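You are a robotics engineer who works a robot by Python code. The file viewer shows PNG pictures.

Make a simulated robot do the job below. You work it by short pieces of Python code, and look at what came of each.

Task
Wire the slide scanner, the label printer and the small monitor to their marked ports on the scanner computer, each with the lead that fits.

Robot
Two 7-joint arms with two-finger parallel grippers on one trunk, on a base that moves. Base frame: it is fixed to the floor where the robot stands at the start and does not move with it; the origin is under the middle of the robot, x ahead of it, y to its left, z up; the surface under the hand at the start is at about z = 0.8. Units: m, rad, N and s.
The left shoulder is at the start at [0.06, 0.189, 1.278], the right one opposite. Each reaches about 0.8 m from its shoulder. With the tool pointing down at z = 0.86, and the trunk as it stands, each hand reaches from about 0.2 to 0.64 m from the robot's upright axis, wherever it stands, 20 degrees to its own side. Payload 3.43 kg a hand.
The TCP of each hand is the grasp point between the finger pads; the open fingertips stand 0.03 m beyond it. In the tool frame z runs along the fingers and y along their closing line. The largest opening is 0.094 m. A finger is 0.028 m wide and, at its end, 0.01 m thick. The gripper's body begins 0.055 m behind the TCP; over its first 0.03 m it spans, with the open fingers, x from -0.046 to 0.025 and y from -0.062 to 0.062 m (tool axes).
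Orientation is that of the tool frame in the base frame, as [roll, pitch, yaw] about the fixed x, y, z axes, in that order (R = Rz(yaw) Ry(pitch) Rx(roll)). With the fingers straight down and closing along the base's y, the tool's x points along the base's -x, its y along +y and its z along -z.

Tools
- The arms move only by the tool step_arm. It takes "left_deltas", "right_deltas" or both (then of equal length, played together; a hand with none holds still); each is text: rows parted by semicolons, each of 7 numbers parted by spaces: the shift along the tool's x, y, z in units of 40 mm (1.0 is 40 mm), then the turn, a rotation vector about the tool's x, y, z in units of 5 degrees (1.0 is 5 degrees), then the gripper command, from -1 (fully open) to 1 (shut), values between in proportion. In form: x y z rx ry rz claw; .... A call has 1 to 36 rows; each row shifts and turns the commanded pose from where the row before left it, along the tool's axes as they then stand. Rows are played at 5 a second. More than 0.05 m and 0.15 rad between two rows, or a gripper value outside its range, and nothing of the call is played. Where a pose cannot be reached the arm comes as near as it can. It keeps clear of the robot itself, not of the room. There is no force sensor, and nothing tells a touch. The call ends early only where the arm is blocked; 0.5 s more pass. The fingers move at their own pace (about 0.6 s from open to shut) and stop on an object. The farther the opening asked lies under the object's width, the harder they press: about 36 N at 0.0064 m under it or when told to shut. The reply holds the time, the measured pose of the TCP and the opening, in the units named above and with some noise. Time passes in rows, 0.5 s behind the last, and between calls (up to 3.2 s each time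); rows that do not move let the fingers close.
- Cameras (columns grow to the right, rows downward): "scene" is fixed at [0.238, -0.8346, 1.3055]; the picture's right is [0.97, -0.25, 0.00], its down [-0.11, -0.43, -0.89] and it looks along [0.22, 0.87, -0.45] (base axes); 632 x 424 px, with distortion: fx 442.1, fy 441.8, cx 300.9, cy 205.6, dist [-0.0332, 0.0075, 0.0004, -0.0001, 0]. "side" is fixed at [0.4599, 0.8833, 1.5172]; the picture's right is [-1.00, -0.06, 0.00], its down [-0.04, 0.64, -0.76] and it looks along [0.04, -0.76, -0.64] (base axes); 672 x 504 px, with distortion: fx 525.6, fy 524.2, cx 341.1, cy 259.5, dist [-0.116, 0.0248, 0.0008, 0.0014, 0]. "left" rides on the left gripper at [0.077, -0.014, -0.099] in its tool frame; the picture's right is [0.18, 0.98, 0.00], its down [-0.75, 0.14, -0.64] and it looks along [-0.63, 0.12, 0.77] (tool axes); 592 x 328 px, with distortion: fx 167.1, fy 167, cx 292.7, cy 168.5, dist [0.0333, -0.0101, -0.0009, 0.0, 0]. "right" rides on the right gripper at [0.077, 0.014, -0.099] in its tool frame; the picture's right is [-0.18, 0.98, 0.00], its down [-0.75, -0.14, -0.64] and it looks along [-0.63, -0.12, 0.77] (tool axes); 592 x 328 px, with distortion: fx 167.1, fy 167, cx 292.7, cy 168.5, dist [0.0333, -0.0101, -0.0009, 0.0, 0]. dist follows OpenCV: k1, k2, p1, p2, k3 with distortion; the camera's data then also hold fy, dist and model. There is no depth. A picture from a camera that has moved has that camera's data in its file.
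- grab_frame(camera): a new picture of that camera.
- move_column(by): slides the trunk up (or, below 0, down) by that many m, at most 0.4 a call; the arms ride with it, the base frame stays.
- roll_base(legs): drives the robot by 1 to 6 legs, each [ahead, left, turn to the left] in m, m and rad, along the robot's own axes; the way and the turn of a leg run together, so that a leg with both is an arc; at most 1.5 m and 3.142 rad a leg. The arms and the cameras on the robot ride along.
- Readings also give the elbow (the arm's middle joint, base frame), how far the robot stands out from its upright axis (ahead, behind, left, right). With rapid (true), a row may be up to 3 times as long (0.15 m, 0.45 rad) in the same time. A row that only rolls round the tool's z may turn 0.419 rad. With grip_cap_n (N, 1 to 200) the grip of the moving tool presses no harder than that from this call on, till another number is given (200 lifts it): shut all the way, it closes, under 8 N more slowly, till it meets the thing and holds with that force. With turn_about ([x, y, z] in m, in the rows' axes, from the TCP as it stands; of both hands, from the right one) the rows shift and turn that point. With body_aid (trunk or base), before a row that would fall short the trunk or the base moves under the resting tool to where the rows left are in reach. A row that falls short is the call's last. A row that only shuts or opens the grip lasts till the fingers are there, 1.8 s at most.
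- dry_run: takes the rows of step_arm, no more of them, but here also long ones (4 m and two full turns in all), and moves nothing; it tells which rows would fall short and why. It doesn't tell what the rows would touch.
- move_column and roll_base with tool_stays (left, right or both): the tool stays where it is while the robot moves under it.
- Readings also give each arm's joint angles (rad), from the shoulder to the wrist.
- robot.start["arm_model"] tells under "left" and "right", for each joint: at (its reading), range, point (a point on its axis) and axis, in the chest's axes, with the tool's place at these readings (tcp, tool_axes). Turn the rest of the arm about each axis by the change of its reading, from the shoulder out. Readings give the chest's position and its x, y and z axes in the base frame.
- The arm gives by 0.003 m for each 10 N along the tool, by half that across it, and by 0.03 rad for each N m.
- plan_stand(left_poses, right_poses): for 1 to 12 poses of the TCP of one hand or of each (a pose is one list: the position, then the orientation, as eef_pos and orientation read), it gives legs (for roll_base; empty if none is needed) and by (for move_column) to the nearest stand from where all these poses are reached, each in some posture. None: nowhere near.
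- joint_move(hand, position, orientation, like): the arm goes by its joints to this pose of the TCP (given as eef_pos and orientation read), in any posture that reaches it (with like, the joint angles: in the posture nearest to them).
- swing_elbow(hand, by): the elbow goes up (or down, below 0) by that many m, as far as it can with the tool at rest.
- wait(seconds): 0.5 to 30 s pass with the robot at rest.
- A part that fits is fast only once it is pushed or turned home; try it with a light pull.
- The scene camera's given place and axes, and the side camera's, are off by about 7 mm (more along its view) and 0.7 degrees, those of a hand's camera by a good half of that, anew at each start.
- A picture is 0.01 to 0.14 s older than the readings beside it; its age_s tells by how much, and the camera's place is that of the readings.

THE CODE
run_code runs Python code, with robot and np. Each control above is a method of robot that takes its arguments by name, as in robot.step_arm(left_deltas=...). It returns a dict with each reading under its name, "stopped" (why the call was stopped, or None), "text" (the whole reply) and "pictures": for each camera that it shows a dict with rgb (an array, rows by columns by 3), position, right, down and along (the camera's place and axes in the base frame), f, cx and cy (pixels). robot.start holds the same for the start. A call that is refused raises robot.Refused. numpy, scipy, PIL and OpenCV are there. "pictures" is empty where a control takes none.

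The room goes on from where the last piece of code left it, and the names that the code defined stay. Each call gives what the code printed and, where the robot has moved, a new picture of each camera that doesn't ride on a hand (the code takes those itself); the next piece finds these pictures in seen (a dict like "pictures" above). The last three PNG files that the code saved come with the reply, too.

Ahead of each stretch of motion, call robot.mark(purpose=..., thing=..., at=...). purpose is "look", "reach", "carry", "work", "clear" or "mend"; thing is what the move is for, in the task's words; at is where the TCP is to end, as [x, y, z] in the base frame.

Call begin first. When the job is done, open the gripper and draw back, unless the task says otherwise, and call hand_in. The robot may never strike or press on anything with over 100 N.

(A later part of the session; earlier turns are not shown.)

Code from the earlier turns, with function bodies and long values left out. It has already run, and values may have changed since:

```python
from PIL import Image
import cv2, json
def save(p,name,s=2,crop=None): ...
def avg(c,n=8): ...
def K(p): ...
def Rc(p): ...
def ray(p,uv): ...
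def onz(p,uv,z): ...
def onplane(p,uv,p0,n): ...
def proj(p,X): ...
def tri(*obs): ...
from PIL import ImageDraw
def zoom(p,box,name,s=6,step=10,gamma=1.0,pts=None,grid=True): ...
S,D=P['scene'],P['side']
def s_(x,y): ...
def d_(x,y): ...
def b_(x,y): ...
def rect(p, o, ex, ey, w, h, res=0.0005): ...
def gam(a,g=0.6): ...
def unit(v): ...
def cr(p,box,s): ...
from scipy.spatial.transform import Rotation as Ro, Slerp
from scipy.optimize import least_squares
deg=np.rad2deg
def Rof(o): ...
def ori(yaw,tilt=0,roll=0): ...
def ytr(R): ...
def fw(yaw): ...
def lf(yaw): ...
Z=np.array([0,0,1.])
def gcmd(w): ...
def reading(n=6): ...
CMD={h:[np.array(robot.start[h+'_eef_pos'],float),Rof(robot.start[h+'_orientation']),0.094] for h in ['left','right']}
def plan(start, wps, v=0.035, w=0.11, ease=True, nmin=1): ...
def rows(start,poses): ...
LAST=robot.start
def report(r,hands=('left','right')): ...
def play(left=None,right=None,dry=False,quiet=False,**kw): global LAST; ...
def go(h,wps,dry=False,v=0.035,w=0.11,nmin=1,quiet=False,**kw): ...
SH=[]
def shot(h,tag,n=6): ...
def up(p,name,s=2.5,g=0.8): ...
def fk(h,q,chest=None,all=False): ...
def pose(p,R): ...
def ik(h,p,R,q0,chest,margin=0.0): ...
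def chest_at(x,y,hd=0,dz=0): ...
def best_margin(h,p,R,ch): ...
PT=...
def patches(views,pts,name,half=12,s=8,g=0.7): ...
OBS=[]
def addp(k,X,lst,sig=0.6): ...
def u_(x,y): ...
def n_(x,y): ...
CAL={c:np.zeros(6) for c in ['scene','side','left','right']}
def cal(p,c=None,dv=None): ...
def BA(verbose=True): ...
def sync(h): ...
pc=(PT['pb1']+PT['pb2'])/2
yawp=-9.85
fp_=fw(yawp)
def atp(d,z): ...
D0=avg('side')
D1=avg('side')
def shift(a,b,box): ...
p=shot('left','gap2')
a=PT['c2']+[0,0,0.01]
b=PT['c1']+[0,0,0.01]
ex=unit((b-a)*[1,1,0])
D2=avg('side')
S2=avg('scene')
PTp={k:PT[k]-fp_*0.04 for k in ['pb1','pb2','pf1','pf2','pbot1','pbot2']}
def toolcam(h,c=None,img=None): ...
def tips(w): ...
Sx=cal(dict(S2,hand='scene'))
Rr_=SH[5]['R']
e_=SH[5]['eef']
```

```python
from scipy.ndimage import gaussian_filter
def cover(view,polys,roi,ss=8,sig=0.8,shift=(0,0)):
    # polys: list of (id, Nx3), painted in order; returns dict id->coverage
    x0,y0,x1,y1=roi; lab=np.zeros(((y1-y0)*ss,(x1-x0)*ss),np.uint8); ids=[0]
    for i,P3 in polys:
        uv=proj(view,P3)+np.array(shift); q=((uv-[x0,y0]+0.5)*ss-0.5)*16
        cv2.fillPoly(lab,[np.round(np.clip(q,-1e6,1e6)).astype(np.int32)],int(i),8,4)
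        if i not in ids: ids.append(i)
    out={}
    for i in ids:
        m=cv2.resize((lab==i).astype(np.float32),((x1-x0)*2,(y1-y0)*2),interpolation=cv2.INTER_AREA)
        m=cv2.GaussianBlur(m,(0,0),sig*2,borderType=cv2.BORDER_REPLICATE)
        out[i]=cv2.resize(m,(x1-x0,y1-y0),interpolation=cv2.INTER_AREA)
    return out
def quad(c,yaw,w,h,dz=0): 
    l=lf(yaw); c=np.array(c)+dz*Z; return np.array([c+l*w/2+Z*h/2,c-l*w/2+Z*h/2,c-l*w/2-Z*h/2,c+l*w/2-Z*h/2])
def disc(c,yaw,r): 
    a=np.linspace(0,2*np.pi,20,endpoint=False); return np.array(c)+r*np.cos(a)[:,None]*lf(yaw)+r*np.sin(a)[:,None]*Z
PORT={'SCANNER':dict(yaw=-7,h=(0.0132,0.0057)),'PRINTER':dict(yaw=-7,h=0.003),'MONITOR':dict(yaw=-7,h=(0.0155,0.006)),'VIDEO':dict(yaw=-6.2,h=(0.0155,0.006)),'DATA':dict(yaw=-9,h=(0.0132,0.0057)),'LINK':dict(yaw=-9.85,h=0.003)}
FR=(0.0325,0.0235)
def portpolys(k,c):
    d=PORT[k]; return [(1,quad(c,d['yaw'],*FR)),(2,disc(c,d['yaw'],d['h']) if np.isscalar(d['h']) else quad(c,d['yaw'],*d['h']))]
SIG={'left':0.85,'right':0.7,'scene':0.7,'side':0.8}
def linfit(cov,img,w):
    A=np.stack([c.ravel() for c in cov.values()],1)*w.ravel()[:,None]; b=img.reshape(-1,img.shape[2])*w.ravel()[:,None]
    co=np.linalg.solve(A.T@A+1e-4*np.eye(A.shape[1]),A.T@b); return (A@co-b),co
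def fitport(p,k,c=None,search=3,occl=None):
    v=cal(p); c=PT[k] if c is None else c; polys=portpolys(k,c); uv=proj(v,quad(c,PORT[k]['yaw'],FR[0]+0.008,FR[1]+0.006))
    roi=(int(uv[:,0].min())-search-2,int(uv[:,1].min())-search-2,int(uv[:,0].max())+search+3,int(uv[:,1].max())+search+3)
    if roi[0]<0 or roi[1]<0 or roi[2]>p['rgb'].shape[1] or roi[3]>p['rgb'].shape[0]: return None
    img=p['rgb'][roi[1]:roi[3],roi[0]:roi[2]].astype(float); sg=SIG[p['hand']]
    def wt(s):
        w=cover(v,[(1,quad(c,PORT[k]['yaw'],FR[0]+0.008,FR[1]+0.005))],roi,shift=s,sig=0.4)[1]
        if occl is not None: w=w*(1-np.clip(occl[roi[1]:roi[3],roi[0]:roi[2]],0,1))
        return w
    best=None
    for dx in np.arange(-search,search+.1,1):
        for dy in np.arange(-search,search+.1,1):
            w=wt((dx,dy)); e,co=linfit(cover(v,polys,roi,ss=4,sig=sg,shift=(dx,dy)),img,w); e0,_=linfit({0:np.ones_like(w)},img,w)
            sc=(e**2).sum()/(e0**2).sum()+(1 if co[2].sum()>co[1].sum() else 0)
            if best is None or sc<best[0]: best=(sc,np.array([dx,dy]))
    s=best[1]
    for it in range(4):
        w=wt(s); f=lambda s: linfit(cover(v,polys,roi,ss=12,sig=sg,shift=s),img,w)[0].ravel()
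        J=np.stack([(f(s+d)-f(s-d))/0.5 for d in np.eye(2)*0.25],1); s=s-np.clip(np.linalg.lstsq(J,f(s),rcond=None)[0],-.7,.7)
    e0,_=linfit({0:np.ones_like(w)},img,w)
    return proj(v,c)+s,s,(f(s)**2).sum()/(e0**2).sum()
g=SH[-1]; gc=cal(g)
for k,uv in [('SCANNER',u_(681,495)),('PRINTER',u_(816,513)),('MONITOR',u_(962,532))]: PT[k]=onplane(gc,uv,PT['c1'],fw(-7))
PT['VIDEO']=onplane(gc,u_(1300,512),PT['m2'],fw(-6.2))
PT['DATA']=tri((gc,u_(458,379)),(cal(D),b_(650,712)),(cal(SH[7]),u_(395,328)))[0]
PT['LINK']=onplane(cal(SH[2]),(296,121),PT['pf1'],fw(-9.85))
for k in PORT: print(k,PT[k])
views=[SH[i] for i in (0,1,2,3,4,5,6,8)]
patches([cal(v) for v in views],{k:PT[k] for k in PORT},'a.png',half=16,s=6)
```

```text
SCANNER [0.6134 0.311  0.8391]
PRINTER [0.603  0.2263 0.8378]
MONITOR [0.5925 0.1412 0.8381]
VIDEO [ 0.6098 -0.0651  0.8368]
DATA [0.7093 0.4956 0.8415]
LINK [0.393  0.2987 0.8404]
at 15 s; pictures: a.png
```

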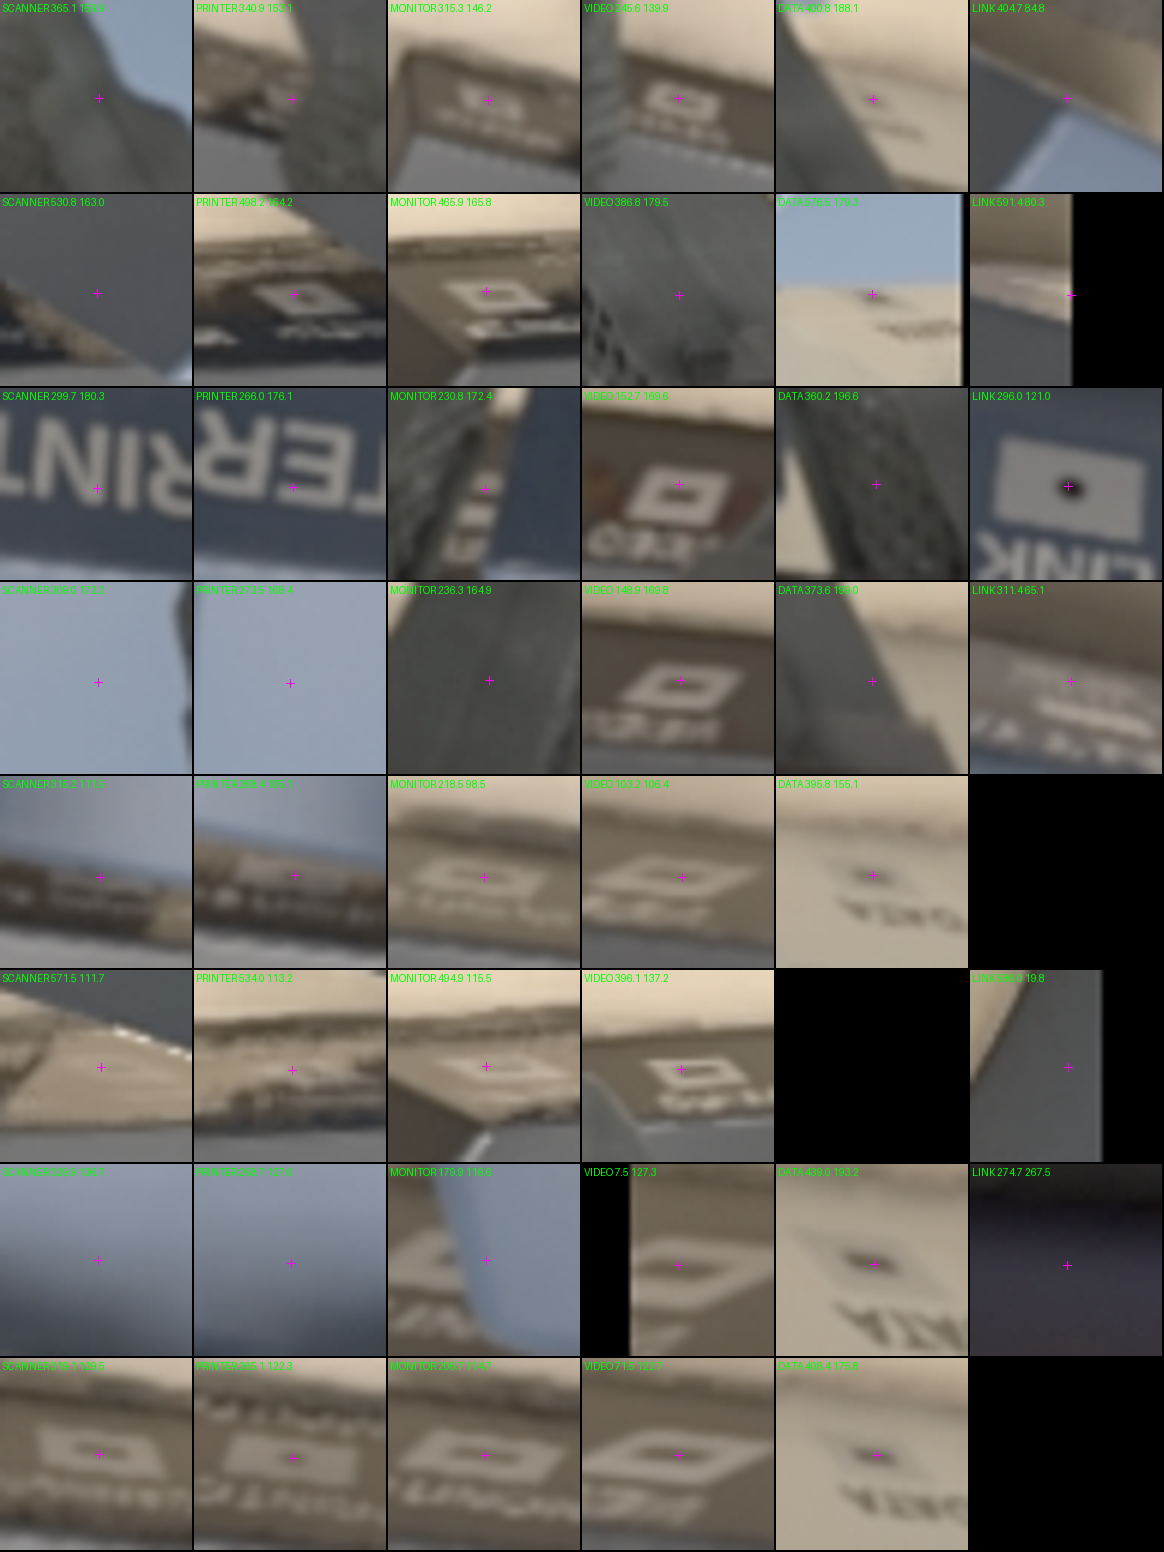

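```python
def addport(p,k,sig=0.25,**kw):
    r=fitport(p,k,**kw)
    if r is None: print(p['tag'],k,'out'); return
    print(p['hand'],p['tag'],k,r[0].round(2),r[1].round(2),round(r[2],3))
    if r[2]<0.45: OBS.append((p,k,r[0],sig))
for i,ks in {0:['MONITOR','VIDEO','DATA'],1:['PRINTER','MONITOR'],2:['VIDEO'],3:['VIDEO'],4:['MONITOR','VIDEO','DATA'],5:['VIDEO'],6:['DATA'],7:['DATA'],8:['SCANNER','PRINTER','MONITOR','VIDEO','DATA']}.items():
    for k in ks: addport(SH[i],k)
addport(D,'DATA',0.3);addport(S,'VIDEO',0.3);addport(D,'VIDEO',0.4)
OBS.append((SH[5],'m2',u_(401,459),0.6))
OBS.append((SH[8],'c1',u_(1083,502),0.6));OBS.append((SH[8],'m2',u_(1243,466),0.7))
zoom(SH[5],(180,200,410,250),'a.png',7,10,0.55); zoom(SH[4],(170,200,420,250),'b.png',6,10,0.55)
```

```text
left start MONITOR [315.86 146.88] [0.55 0.68] 0.085
left start VIDEO [246.33 140.67] [0.77 0.72] 0.047
left start DATA [400.4  188.22] [-0.37  0.08] 0.269
right start PRINTER [499.89 165.  ] [1.68 0.76] 0.101
right start MONITOR [467.18 166.31] [1.3  0.49] 0.171
left prnfront VIDEO [152.69 171.59] [-0.06  1.99] 0.021
left overprn VIDEO [149.27 171.04] [0.33 1.2 ] 0.068
left gap MONITOR [217.94  98.52] [-0.56  0.05] 0.119
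left gap VIDEO [101.84 106.39] [-1.4   0.04] 0.122
left gap DATA [395.36 155.17] [-0.42  0.1 ] 0.061
right pile VIDEO [398.74 137.51] [2.6  0.34] 0.151
left hook DATA [438.16 192.85] [-0.81 -0.39] 0.032
left hook2 DATA [433.46 195.99] [ 0.07 -0.33] 0.033
left gap2 SCANNER [319.32 129.16] [ 0.21 -0.36] 0.057
left gap2 PRINTER [264.89 122.28] [-0.22 -0.04] 0.042
left gap2 MONITOR [206.67 114.82] [-0.04  0.1 ] 0.042
left gap2 VIDEO [ 70.77 122.84] [-0.74  0.12] 0.053
left gap2 DATA [407.85 175.84] [-0.58  0.05] 0.054
side fixed DATA [189.21 442.09] [-0.14  0.28] 0.095
scene fixed VIDEO [374.15 226.91] [-0.71 -2.48] 0.13
side fixed VIDEO [301.36 221.1 ] [ 0.15 -0.51] 0.316
at 15 s; pictures: a.png, b.png
```

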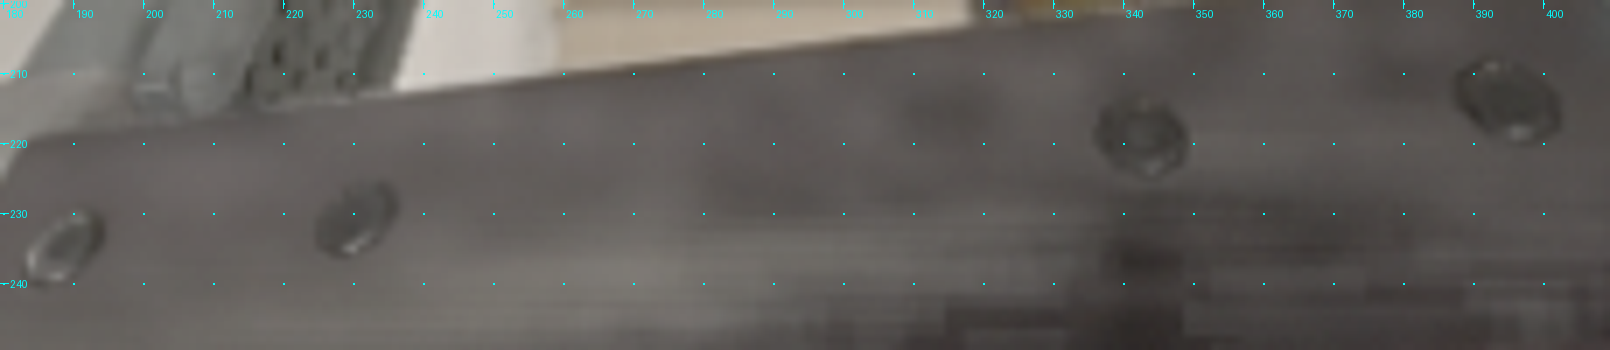

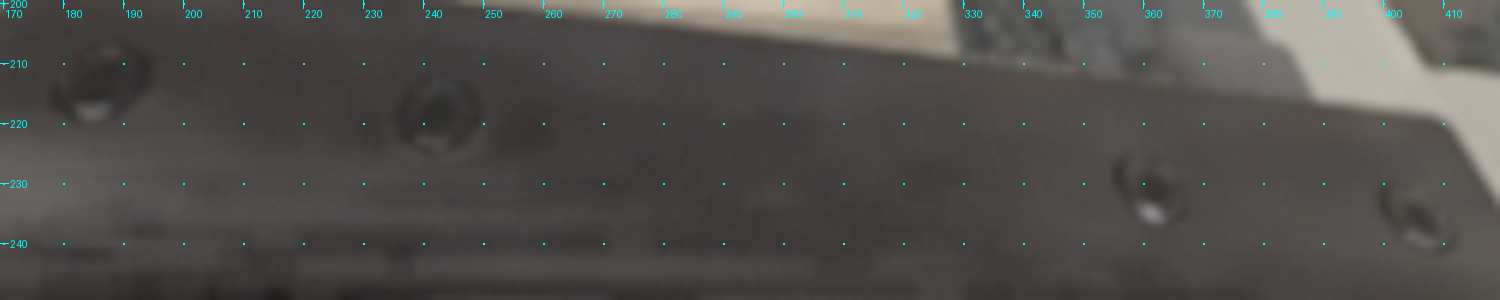

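```python
TP=np.array([0.0255,0.022,0.040,-0.066,0.014,0.0,0.030]); TP0=TP.copy(); TPS=np.array([0.001,0.02,0.02,0.02,0.0006,0.0006,0.001])
TOBS={'right':[(('s',-1,2),(188.8,234.7)),(('s',-1,1),(230.3,230.8)),(('s',1,1),(342.6,219.0)),(('s',1,2),(395.0,214.0)),
 (('t',1,1,0.0941),(349.0,123.2)),(('t',1,-1,0.0941),(348.3,149.5)),(('t',-1,1,0.0941),(238.2,141.8)),(('t',-1,-1,0.0941),(248.6,165.0))],
 'left':[(('s',-1,2),(186.3,213.0)),(('s',-1,1),(242.2,218.4)),(('s',1,1),(361.3,231.0)),(('s',1,2),(406.0,235.8)),
 (('t',-1,1,0.0938),(234.8,119.3)),(('t',-1,-1,0.0938),(236.0,146.5)),(('t',1,1,0.0938),(349.6,138.6)),(('t',1,-1,0.0938),(337.9,163.0))]}
def tpt(d,T): return [T[0],d[1]*T[d[2]],T[3]] if d[0]=='s' else [d[2]*T[4],d[1]*(d[3]/2+T[5]),T[6]]
OFF={h:np.mean([q['R'].T@(q['position']-q['eef']) for q in SH if q['hand']==h],0) for h in ['left','right']}
OFF={'left':np.array([0.0774,-0.0144,-0.0993]),'right':np.array([0.0774,0.0144,-0.0993])}
_TC={}
for h in ['left','right']:
    ref=[q for q in SH if q['hand']==h]; Rm=np.mean([Rc(q)@q['R'] for q in ref],0); u,_,vt=np.linalg.svd(Rm); Rm=u@vt
    q={k:ref[0][k] for k in ['f','fy','cx','cy','dist']}; q['hand']=h;q['position']=OFF[h]; q['right'],q['down'],q['along']=Rm; _TC[h]=q
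def toolcam(h,c=None,img=None):
    q=cal(_TC[h],c)
    if img is not None: q['rgb']=img['rgb']
    return q
def cal(p,c=None,dv=None):
    c=CAL[p['hand']] if c is None else c
    q=dict(p); R=Rc(p).T; pos=np.array(p['position'])
    if 'eef' in p: pos=0.5*(pos+p['eef']+p['R']@OFF[p['hand']])
    if dv is None: dv=p.get('dv')
    if dv is not None: pos=pos+dv[:3]; R=Ro.from_rotvec(dv[3:]).as_matrix()@R
    R2=R@Ro.from_rotvec(c[3:]).as_matrix()
    q['position']=pos+R@c[:3]; q['right'],q['down'],q['along']=R2.T; return q
def proj(p,X):
    X=np.atleast_2d(np.array(X,float)); c=(X-p['position'])@Rc(p).T
    x=c[:,0]/c[:,2];y=c[:,1]/c[:,2];r2=x*x+y*y;k1,k2,p1,p2,k3=p['dist'];f=1+k1*r2+k2*r2*r2
    return np.stack([p['f']*(x*f+2*p1*x*y+p2*(r2+2*x*x))+p['cx'],p['fy']*(y*f+p1*(r2+2*y*y)+2*p2*x*y)+p['cy']],1).squeeze()
def BA(verbose=True,show=None):
    global TP
    names=sorted({o[1] for o in OBS}); cams=list(CAL); views=[]
    for o in OBS:
        if 'eef' in o[0] and not any(o[0] is v for v in views): views.append(o[0])
    vi={id(v):i for i,v in enumerate(views)}; grp={}
    for o in OBS: grp.setdefault(id(o[0]),[]).append(o)
    G=[(g[0][0],[names.index(o[1]) for o in g],np.array([o[2] for o in g]),np.array([o[3] for o in g])[:,None]) for g in grp.values()]
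    X0=np.concatenate([PT[k] for k in names])
    x0=np.r_[np.concatenate([CAL[c] for c in cams]),X0,np.concatenate([v.get('dv',np.zeros(6)) for v in views]),TP]
    n0=24+3*len(names); dvs=np.array([.0004]*3+[.0008]*3)
    pri=np.r_[np.tile([.005,.005,.008,.009,.009,.009],2),np.tile([.003,.003,.003,.005,.005,.005],2)]
    cache={}
    def f(x):
        out=[];X=x[24:n0].reshape(-1,3);dv=x[n0:-7].reshape(-1,6)
        for j,(v,ix,uv0,sg) in enumerate(G):
            ci=cams.index(v['hand']); c=x[6*ci:6*ci+6]; d=dv[vi[id(v)]] if id(v) in vi else np.zeros(6)
            key=(j,c.tobytes(),d.tobytes(),X[ix].tobytes())
            if key not in cache: cache[key]=((proj(cal(v,c,d),X[ix]).reshape(-1,2)-uv0)/sg).ravel()
            out.append(cache[key])
        for h in TOBS:
            ci=cams.index(h); key=(h,x[6*ci:6*ci+6].tobytes(),x[-7:].tobytes())
            if key not in cache:
                q=toolcam(h,x[6*ci:6*ci+6]); cache[key]=((proj(q,[tpt(d,x[-7:]) for d,_ in TOBS[h]])-np.array([u for _,u in TOBS[h]]))/0.45).ravel()
            out.append(cache[key])
        return np.r_[np.concatenate(out),x[:24]/pri,(dv/dvs).ravel(),(x[-7:]-TP0)/TPS,(x[24:n0]-X0)/0.05]
    s=least_squares(f,x0,loss='soft_l1',x_scale=0.001,max_nfev=25)
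    for i,c in enumerate(cams): CAL[c]=s.x[6*i:6*i+6]
    for i,k in enumerate(names): PT[k]=s.x[24+3*i:27+3*i]
    for i,v in enumerate(views): v['dv']=s.x[n0+6*i:n0+6*i+6]
    TP=s.x[-7:]
    sd=np.sqrt(np.diag(np.linalg.pinv(s.jac.T@s.jac)))
    if verbose:
        for i,c in enumerate(cams): print(c,(CAL[c][:3]*1000).round(1),deg(CAL[c][3:]).round(2),'sd',(sd[6*i:6*i+3]*1000).round(1),deg(sd[6*i+3:6*i+6]).round(2))
        print('TP',TP)
        for i,k in enumerate(names):
            if show is None or k in show: print(k,PT[k],(sd[24+3*i:27+3*i]*1000).round(1))
        for o in OBS:
            e=proj(cal(o[0]),PT[o[1]])-o[2]
            if np.abs(e).max()>2.5*o[3]: print('res',o[0]['hand'],o[0]['tag'],o[1],e.round(1))
        for h in TOBS: print(h,(proj(toolcam(h),[tpt(d,TP) for d,_ in TOBS[h]])-np.array([u for _,u in TOBS[h]])).round(1).tolist())
import time; t0=time.time(); BA(); print(time.time()-t0)
```

```text
scene [7.8 2.1 6.3] [ 0.48 -0.05 -0.56] sd [3.3 3.6 2.9] [0.19 0.18 0.25]
side [ 0.1 -2.6 -5.7] [ 0.38 -0.36  0.06] sd [2.9 2.8 3.7] [0.15 0.16 0.17]
left [ 0.2 -0.5  2.1] [-0.19  0.2  -0.04] sd [0.3 0.7 1.6] [0.13 0.09 0.08]
right [-1.7 -1.2 -2. ] [ 0.33  0.18 -0.15] sd [0.3 0.7 1.6] [0.15 0.1  0.08]
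TP [ 0.0253  0.0213  0.0388 -0.0652  0.0133  0.0011  0.0298]
DATA [0.7086 0.4951 0.8398] [1.3 1.3 1.6]
MONITOR [0.5907 0.1415 0.8411] [1.  0.6 1.5]
PRINTER [0.6    0.2257 0.842 ] [1.1 0.6 1.7]
SCANNER [0.6119 0.3106 0.8383] [22.2  8.4 44.1]
VIDEO [ 0.6079 -0.0623  0.8412] [1.  0.7 1.4]
b1 [ 0.6669 -0.353   0.8101] [1.7 1.2 2. ]
b2 [ 0.6421 -0.3848  0.8103] [1.7 1.2 2. ]
c1 [0.5873 0.1005 0.8856] [1.1 0.8 1.5]
c2 [0.6171 0.3524 0.8848] [1.4 1.2 2.1]
m1 [ 0.5951 -0.1983  0.8742] [1.3 1.  1.6]
m2 [ 0.6163 -0.0049  0.8747] [1.1 0.9 1.6]
pb1 [0.555  0.2048 0.94  ] [1.1 0.7 1.6]
pb2 [0.5763 0.3293 0.9398] [1.2 1.  1.8]
pbot1 [0.3805 0.2358 0.8046] [1.5 1.1 1.7]
pbot2 [0.4017 0.3595 0.8041] [1.7 1.2 2. ]
pbot3 [0.5547 0.2074 0.8037] [2.  3.  2.9]
pf1 [0.3812 0.2358 0.9391] [1.  0.5 1.2]
pf2 [0.4029 0.3602 0.9383] [1.1 0.7 1.3]
r1 [ 0.4664 -0.0708  0.8134] [1.2 0.9 1.5]
r2 [ 0.5059 -0.0645  0.8137] [1.1 0.9 1.5]
tc [ 0.2707 -0.4281  0.7998] [1.6 1.7 2.6]
y1 [ 0.3558 -0.3574  0.8088] [1.4 1.  2. ]
y2 [ 0.3873 -0.3805  0.8094] [1.4 1.1 2. ]
right [[-0.3, 0.6], [0.2, -0.2], [0.1, -0.1], [-0.2, -0.2], [0.3, 0.1], [0.0, 0.6], [0.0, 0.1], [0.0, -0.1]]
left [[-0.2, 0.2], [0.1, 0.1], [0.3, -0.1], [-0.3, -0.1], [0.3, -0.5], [0.1, 0.3], [-0.3, 0.0], [0.2, -0.5]]
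1.3001492023468018
at 15 s; pictures: none, as the robot has not moved
```

```python
def tcp(F,R): return np.array(F)-0.03*R[:,2]
R=ori(-36.5,25); F=PT['b2']+[0,0,0.042]
wp=[(tcp(F+[-0.05,0.02,0.08],ori(-30,20)),ori(-30,20),0.065),(tcp(F,R),R,0.055)]
r=go('right',wp,dry=True)
if 'every row' in r['text']:
    robot.mark(purpose='reach',thing='blue lead for the slide scanner',at=list(tcp(F,R)))
    r=go('right',wp); print(r['right_joint angles'])
    p=shot('right','b2hover'); up(p,'a.png')
    zoom(p,(240,80,390,190),'b.png',10,10,0.7,pts=proj(cal(p),[PT['b1'],PT['b2']]))
```

```text
every row is in reach
right t 18.8 pos [ 0.6306 -0.3761  0.8792] ytr [-36.5  24.8  -0. ] err mm [-1.3  1.2 -0.2] rot [0.12 0.22 0.01] grip 0.056 stopped None
[0.372, 1.063, 0.426, 1.501, 0.394, -0.29, -0.136]
at 19 s; pictures: scene, side, a.png, b.png
```

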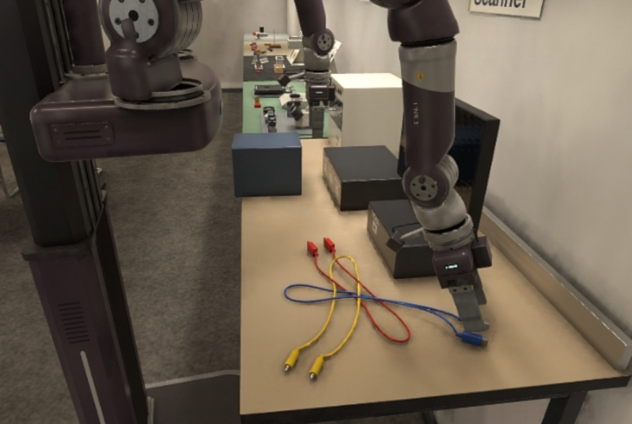

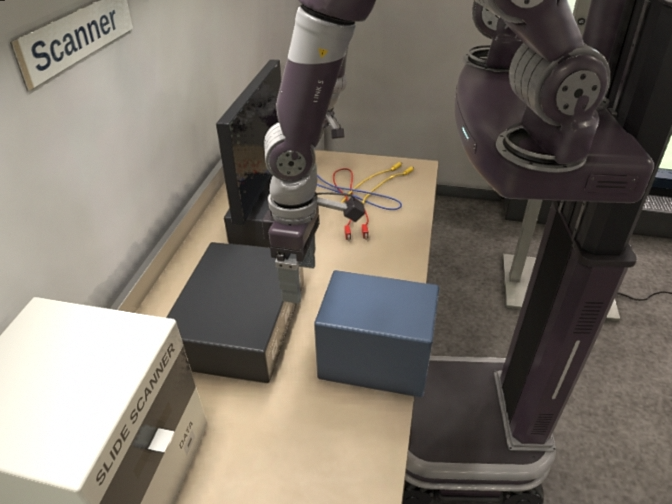

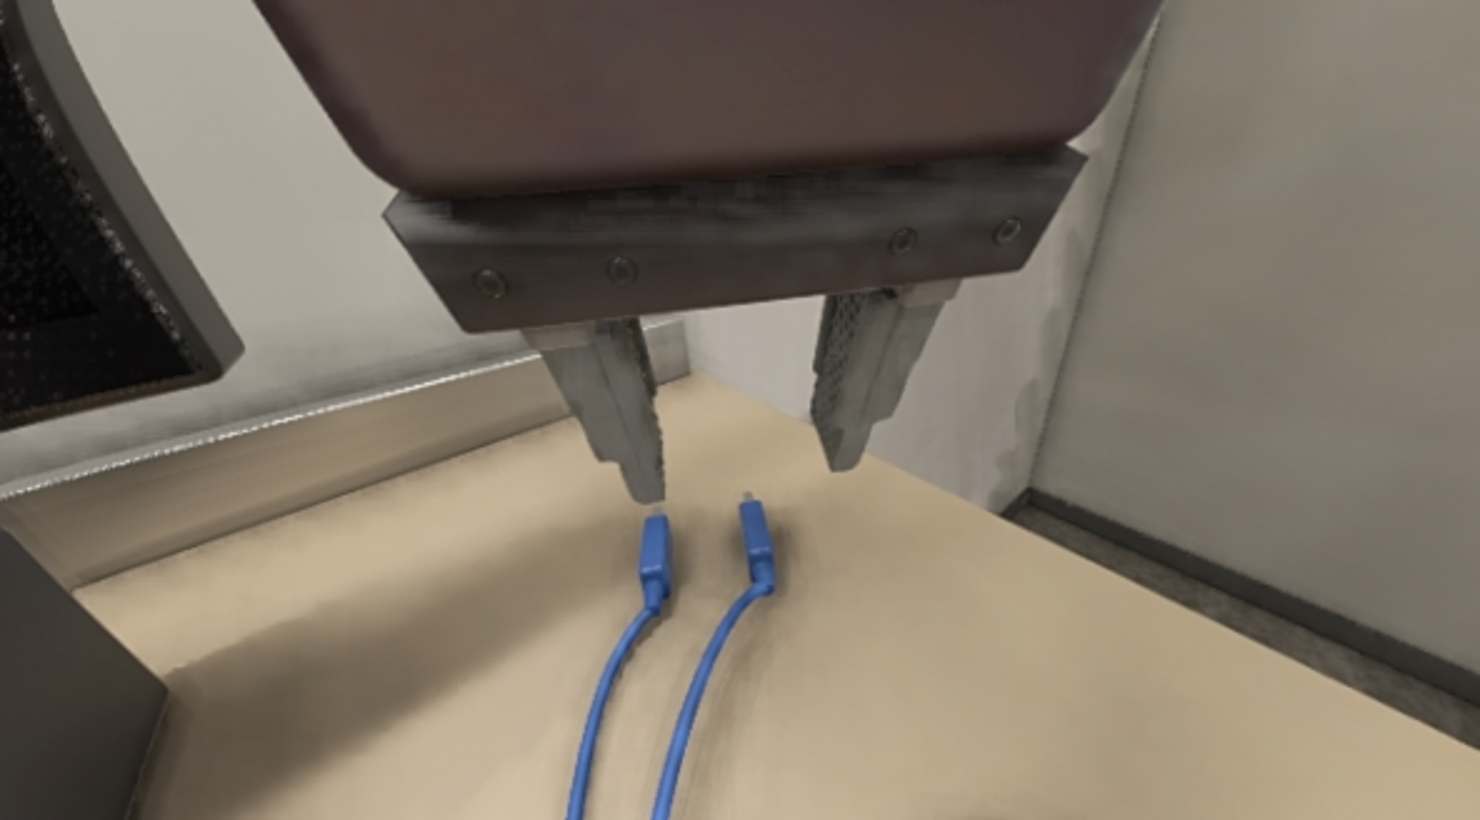

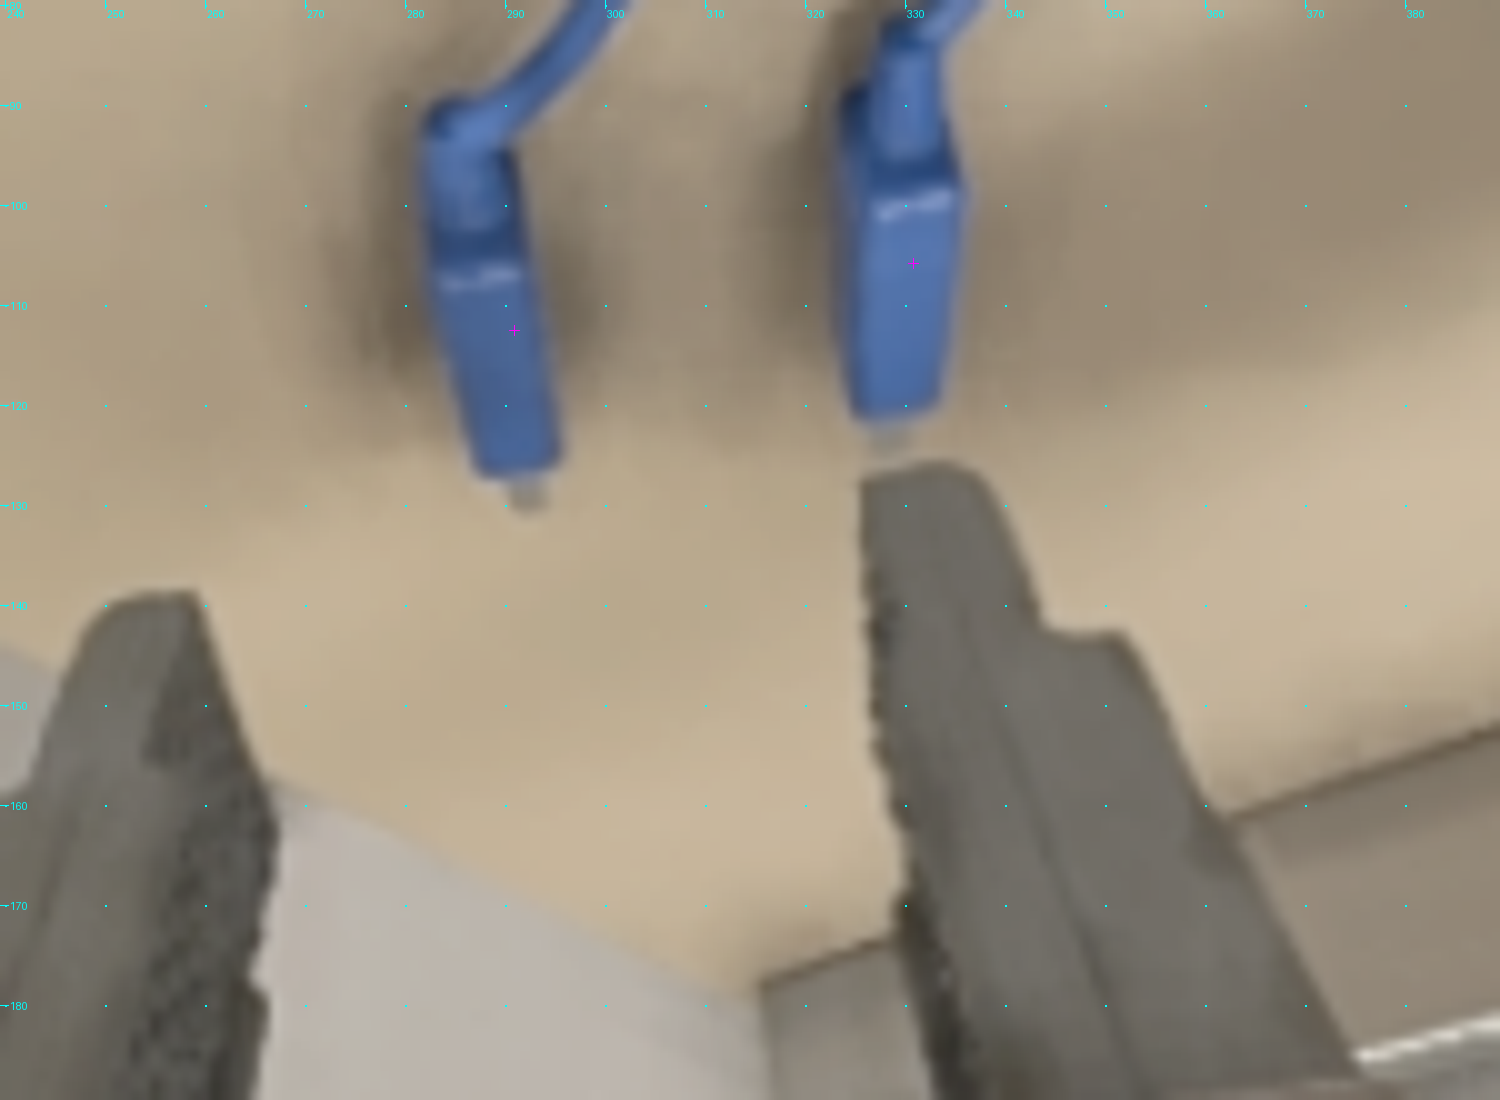

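```python
def boxfaces(c,R,half,cam,id0):
    out=[]
    for ax in range(3):
        for s in (1,-1):
            n=R[:,ax]*s; fc=c+n*half[ax]
            if np.dot(cam-fc,n)>0:
                a,b=[R[:,i]*half[i] for i in range(3) if i!=ax]
                out.append((id0+ax,np.array([fc+a+b,fc+a-b,fc-a-b,fc-a+b])))
    return out
def cylfaces(c,R,hl,r,cam,id0,n=16,nid=3):
    a=np.linspace(0,2*np.pi,n+1); d=cam-c; a=a+np.arctan2(d@R[:,2],d@R[:,1])-np.pi/2
    ring=r*(np.cos(a)[:,None]*R[:,1]+np.sin(a)[:,None]*R[:,2]); e=R[:,0]*hl; out=[]
    for i in range(n//2): out.append((id0+i*nid//(n//2),np.array([c+e+ring[i],c+e+ring[i+1],c-e+ring[i+1],c-e+ring[i]])))
    for s in (1,-1):
        if np.dot(cam-(c+s*e),s*e)>0: out.append((id0+nid,c+s*e+ring[:-1]))
    return out
DIM={'blue':dict(L=0.034,W=0.017,T=0.0095,l=0.011,w=0.012,t=0.0045,rl=0.011,rr=0.003),
     'red':dict(L=0.034,W=0.021,T=0.012,l=0.010,w=0.014,t=0.0048,rl=0.011,rr=0.003),
     'yellow':dict(L=0.034,W=0.013,T=0.013,l=0.011,w=0.005,t=0.005,rl=0.011,rr=0.004,round=True)}
def prot(y,p=0,r=0): return Ro.from_euler('ZYX',[y,-p,r],degrees=True).as_matrix()
def plugpolys(v,c,R,d):
    cam=v['position']; c=np.array(c); ct=c+R[:,0]*(d['L']+d['l'])/2; cr_=c-R[:,0]*(d['L']+d['rl'])/2
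    if d.get('round'): body=cylfaces(c,R,d['L']/2,d['W']/2,cam,1); tip=cylfaces(ct,R,d['l']/2,d['w']/2,cam,5,nid=2)
    else: body=boxfaces(c,R,np.array([d['L'],d['W'],d['T']])/2,cam,1); tip=boxfaces(ct,R,np.array([d['l'],d['w'],d['t']])/2,cam,5)
    rel=cylfaces(cr_,R,d['rl']/2,d['rr'],cam,9,nid=1)
    s=(cam-c)@R[:,0]
    if s>d['L']/2: return rel+body+tip
    if s<-d['L']/2: return tip+body+rel
    return rel+tip+body
def fingermask(p,grow=1.0):
    h=p['hand']; m=np.zeros(p['rgb'].shape[:2],np.uint8)
    if h not in ('left','right'): return m.astype(float)
    q=toolcam(h); w=p['grip']/2+TP[5]
    for s in (1,-1):
        for (t,z0,z1) in ((0.0095,0.008,0.030),(0.018,-0.055,0.008)):
            X=[(x,s*(w+y),z) for x in (-0.0137,0.0137) for y in (0,t) for z in (z0,z1)]
            cv2.fillConvexPoly(m,cv2.convexHull(np.round(proj(q,X)*16).astype(np.int32)),1,8,4)
    X=[(x,y,z) for x in (-0.025,0.025) for y in (-0.05,0.05) for z in (-0.055,-0.09)]
    cv2.fillConvexPoly(m,cv2.convexHull(np.round(proj(q,X)*16).astype(np.int32)),1,8,4)
    if grow: m=cv2.dilate(m,np.ones((3,3),np.uint8),iterations=int(grow))
    return m.astype(float)
def feat(rgb):
    a=rgb.astype(float)+8; s=a.sum(2,keepdims=True)
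    return np.dstack([a/s*300,np.log(s)*12])
def fitplug(views,x0,d0,free,it=8,name=None,pad=2,cams=None,verbose=True):
    # x0: x y z yaw pitch roll; free: names
    keys=['x','y','z','yaw','pitch','roll']; st=dict(zip(keys,map(float,x0))); st.update(d0)
    step={k:(1.5 if k in('yaw','pitch','roll') else 0.0003) for k in free}; step['roll']=3
    vs=cams or [cal(p) for p in views]
    def polys(v,s): return plugpolys(v,[s['x'],s['y'],s['z']],prot(s['yaw'],s['pitch'],s['roll']),s)
    for k in range(it):
        ctx=[]
        for p,v in zip(views,vs):
            pl=polys(v,st); uv=np.vstack([proj(v,P3) for _,P3 in pl]); H,W=p['rgb'].shape[:2]
            roi=(max(0,int(uv[:,0].min())-7),max(0,int(uv[:,1].min())-7),min(W,int(uv[:,0].max())+8),min(H,int(uv[:,1].max())+8))
            sil=1-cover(v,[a for a in pl if a[0]<9],roi,sig=0.3)[0]; w=cv2.dilate((sil>0.4).astype(np.uint8),np.ones((3,3),np.uint8),iterations=pad+(1 if k<2 else 0)).astype(float)
            w*=1-fingermask(p)[roi[1]:roi[3],roi[0]:roi[2]]
            ctx.append((v,roi,w,feat(p['rgb'][roi[1]:roi[3],roi[0]:roi[2]]),SIG[p['hand']]))
        def f(s): return np.concatenate([linfit(cover(v,polys(v,s),roi,ss=10,sig=sg),img,w)[0].ravel() for v,roi,w,img,sg in ctx])
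        e=f(st); J=np.stack([(f({**st,a:st[a]+step[a]})-f({**st,a:st[a]-step[a]}))/2 for a in free],1)
        dx=-np.linalg.solve(J.T@J+20*np.eye(len(free)),J.T@e); dx=np.clip(dx,-4,4)
        for a,d in zip(free,dx): st[a]+=d*step[a]
    if verbose: print({k:round(float(st[k]),4) for k in dict.fromkeys(keys+list(free))},'rms',np.sqrt((e**2).sum()/sum(c[2].sum() for c in ctx)).round(2))
    if name: drawplug(views,vs,st,name)
    return st
def drawplug(views,vs,st,name,extra=None,size=600,mar=12):
    ims=[]
    for p,v in zip(views,vs):
        pl=plugpolys(v,[st['x'],st['y'],st['z']],prot(st['yaw'],st['pitch'],st['roll']),st); uv=np.vstack([proj(v,P3) for _,P3 in pl])
        if extra: pl=pl+extra; uv=np.vstack([proj(v,P3) for _,P3 in pl])
        c=np.round((uv.min(0)+uv.max(0))/2).astype(int); hf=int((uv.max(0)-uv.min(0)).max()/2)+mar; s=size/(2*hf)
        im=Image.fromarray(gam(p['rgb'],0.7)).crop((c[0]-hf,c[1]-hf,c[0]+hf,c[1]+hf)).resize((size,size),Image.BICUBIC); im0=im.copy(); d=ImageDraw.Draw(im)
        for i,P3 in pl:
            q=(proj(v,P3)-c+hf+.5)*s; d.line([tuple(a) for a in np.vstack([q,q[:1]])],fill=(0,255,0))
        a=[np.array(im0),np.array(im)]
        if p['hand'] in('left','right'): a=[x[::-1,::-1] for x in a]
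        ims.append(np.vstack(a))
    Image.fromarray(np.hstack(ims)).save(name)
hv=SH[-1]
addp('b1',PT['b1'],[]) 
for k in ['b1','b2']:
    st=fitplug([hv,S,SH[5]],[*PT[k],-36.5,0,90],DIM['blue'],['x','y','z','yaw','roll','L','W','T','l'],name=k+'.png',it=10)
    globals()['st_'+k]=st
```

```text
{'x': 0.6644, 'y': -0.3537, 'z': 0.8111, 'yaw': -36.819, 'pitch': 0.0, 'roll': 91.1604, 'L': 0.0291, 'W': 0.014, 'T': 0.009, 'l': 0.0086} rms 7.12
{'x': 0.6397, 'y': -0.3848, 'z': 0.8114, 'yaw': -37.9212, 'pitch': 0.0, 'roll': 91.4997, 'L': 0.0302, 'W': 0.0141, 'T': 0.009, 'l': 0.014} rms 7.9
at 19 s; pictures: b1.png, b2.png
```

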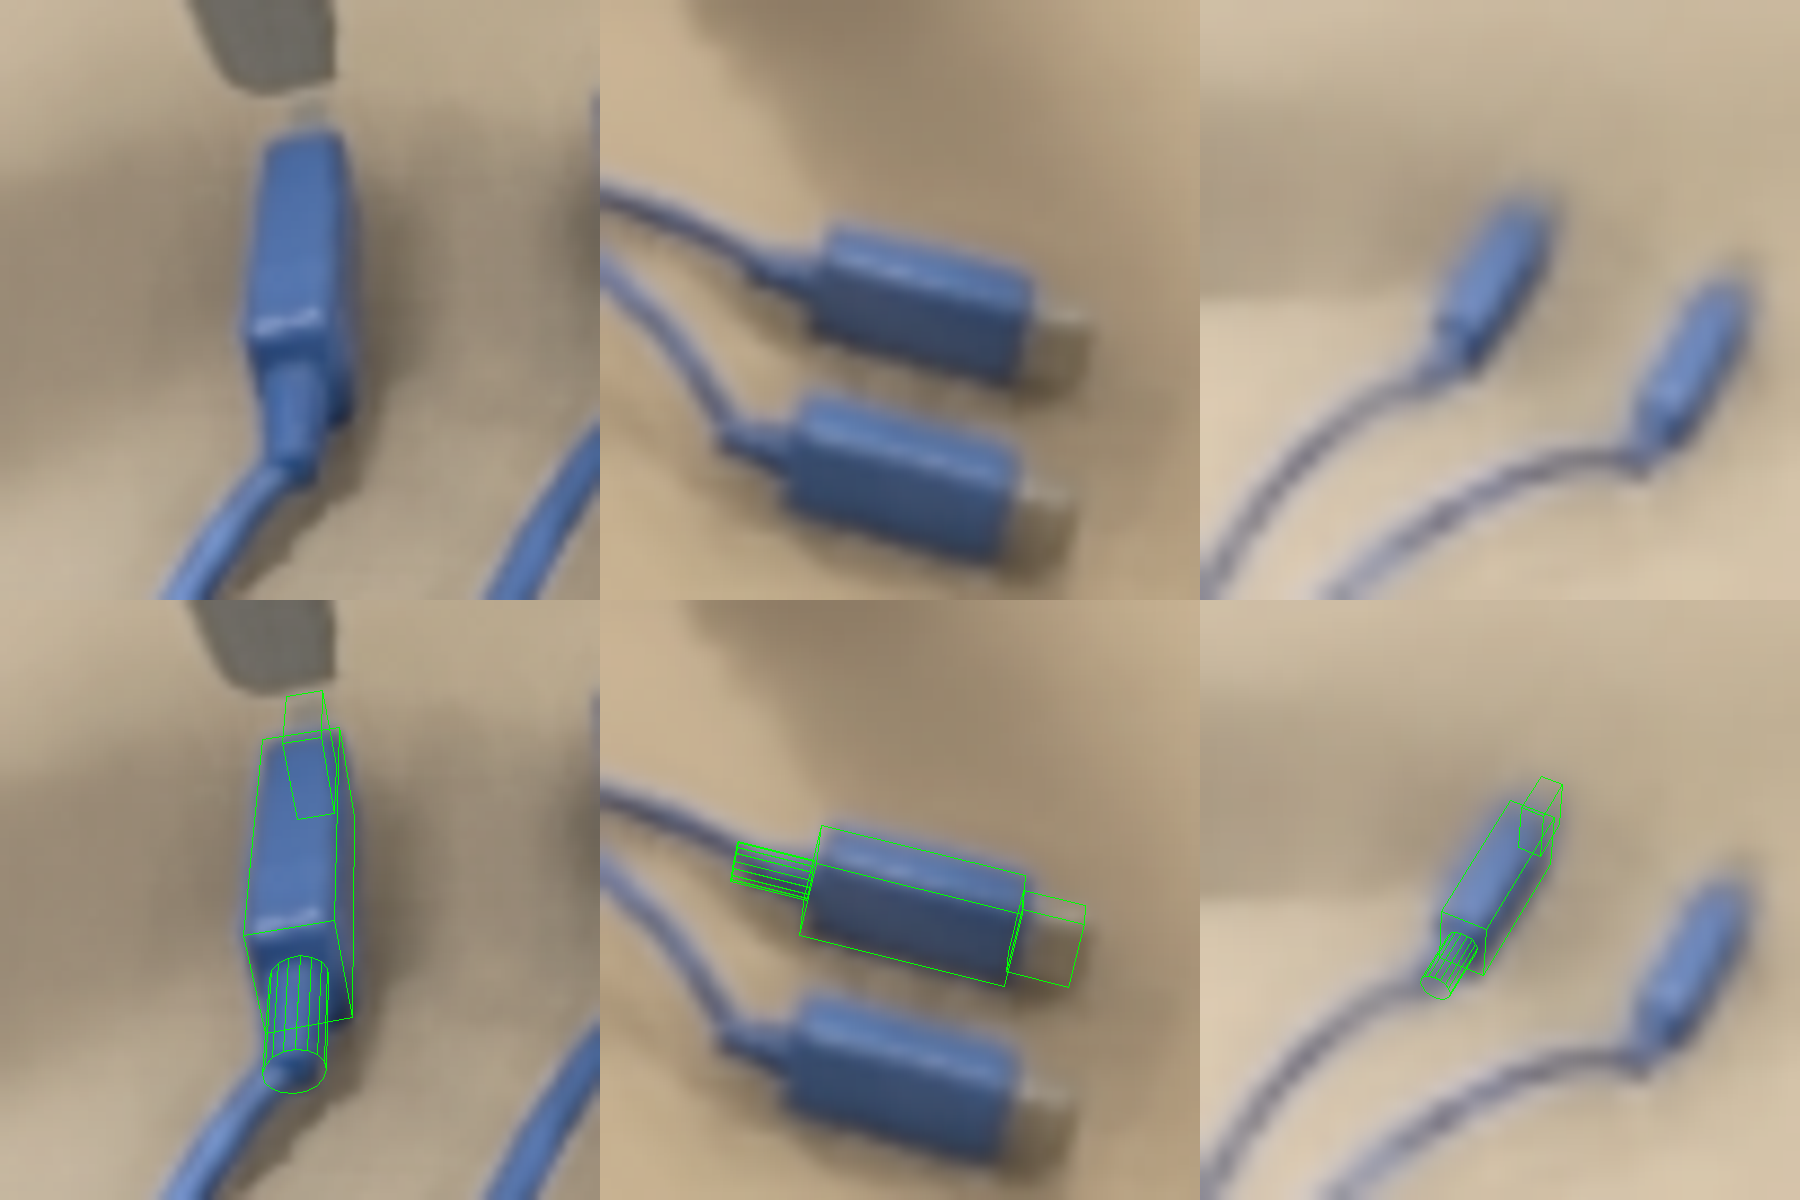

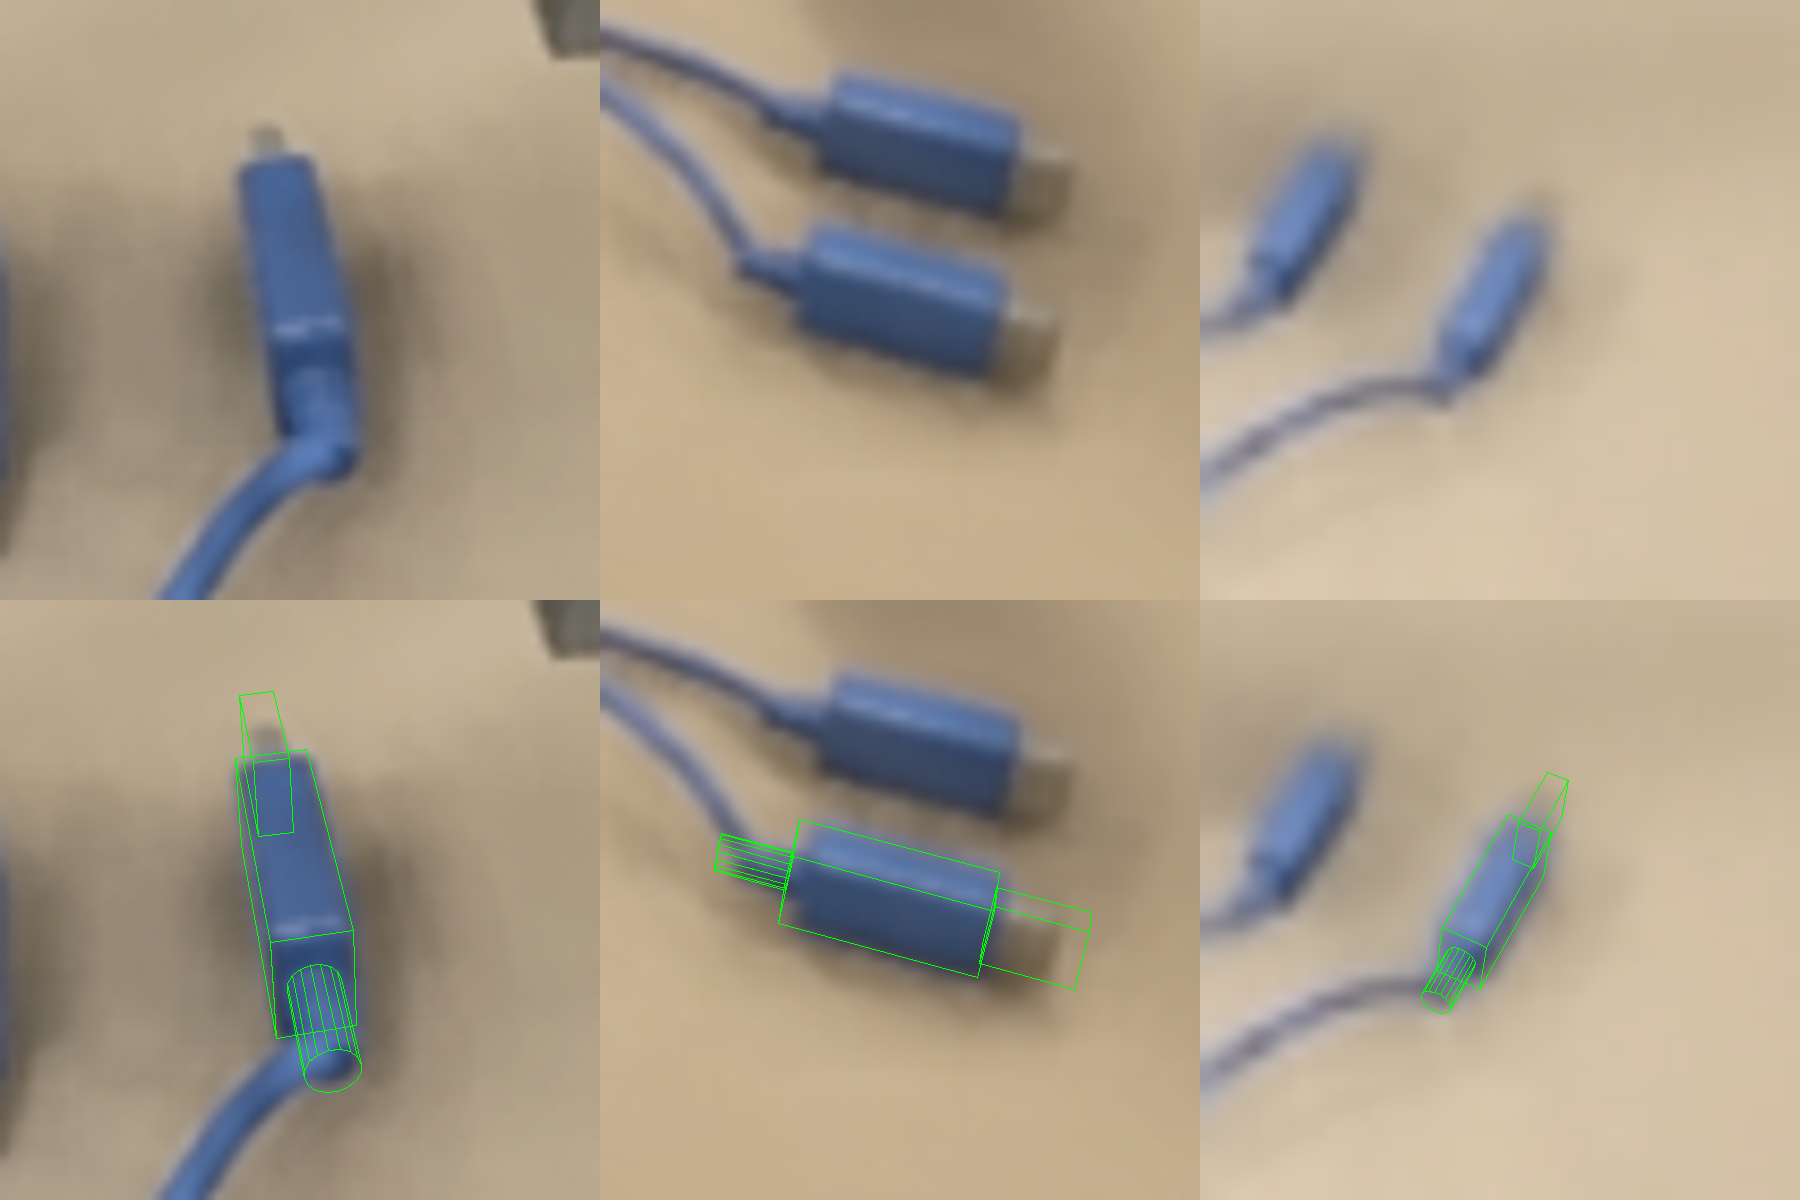

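```python
DIM['blue'].update(L=0.0295,W=0.015,T=0.009,l=0.0085,w=0.0115,t=0.0045,rl=0.010,rr=0.0028)
ZT=0.803
def meas(p): return 0.5*(p['eef']+np.array(p['position'])-p['R']@OFF[p['hand']])
def trim(p,g=0.6):
    h=p['hand']; e=meas(p)-CMD[h][0]; CMD[h][0]=CMD[h][0]+g*e
    w=Ro.from_matrix(p['R']@CMD[h][1].T).as_rotvec(); CMD[h][1]=Ro.from_rotvec(g*w).as_matrix()@CMD[h][1]; return e
def byC(C,R): return np.array(C)-0.0137*R[:,0]-0.03*R[:,2]
print(trim(hv))
def pc_(st): return np.array([st['x'],st['y'],st['z']])
c=pc_(st_b2); yw=-37.3; R=ori(yw,25); f,l=fw(yw),lf(yw)
def Cp(a,b,z): x=c+f*a+l*b; x[2]=ZT+z; return byC(x,R)
robot.mark(purpose='reach',thing='blue lead for the slide scanner',at=list(Cp(-0.004,-0.009,0.0095)))
A=plan(CMD['right'],[(Cp(-0.005,-0.008,0.024),R,0.042),(Cp(-0.004,-0.009,0.0095),R,0.04)],v=0.012)
r=play(right=A)
robot.mark(purpose='work',thing='blue plug, laid flat',at=list(Cp(-0.004,-0.027,0.0145)))
B=plan(CMD['right'],[(Cp(-0.004,-0.0155,0.0095),R,0.04),(Cp(-0.004,-0.021,0.0125),R,0.04),(Cp(-0.004,-0.027,0.0145),R,0.04)],v=0.004,ease=False)
r=play(right=B)
p=shot('right','b2tip'); zoom(p,(240,80,390,190),'b.png',10,10,0.7)
```

```text
[-0.0013  0.0016 -0.0005]
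right t 20.5 pos [ 0.6294 -0.391   0.8445] ytr [-37.6  24.9   0. ] err mm [-1.5 -1.6 -1. ] rot [ 0.07  0.04 -0.31] grip 0.041 stopped None
right t 21.9 pos [ 0.6208 -0.405   0.8499] ytr [-37.6  24.9   0.1] err mm [ 0.8 -1.3 -0.6] rot [ 0.15 -0.02 -0.26] grip 0.041 stopped None
at 22 s; pictures: scene, side, b.png
```

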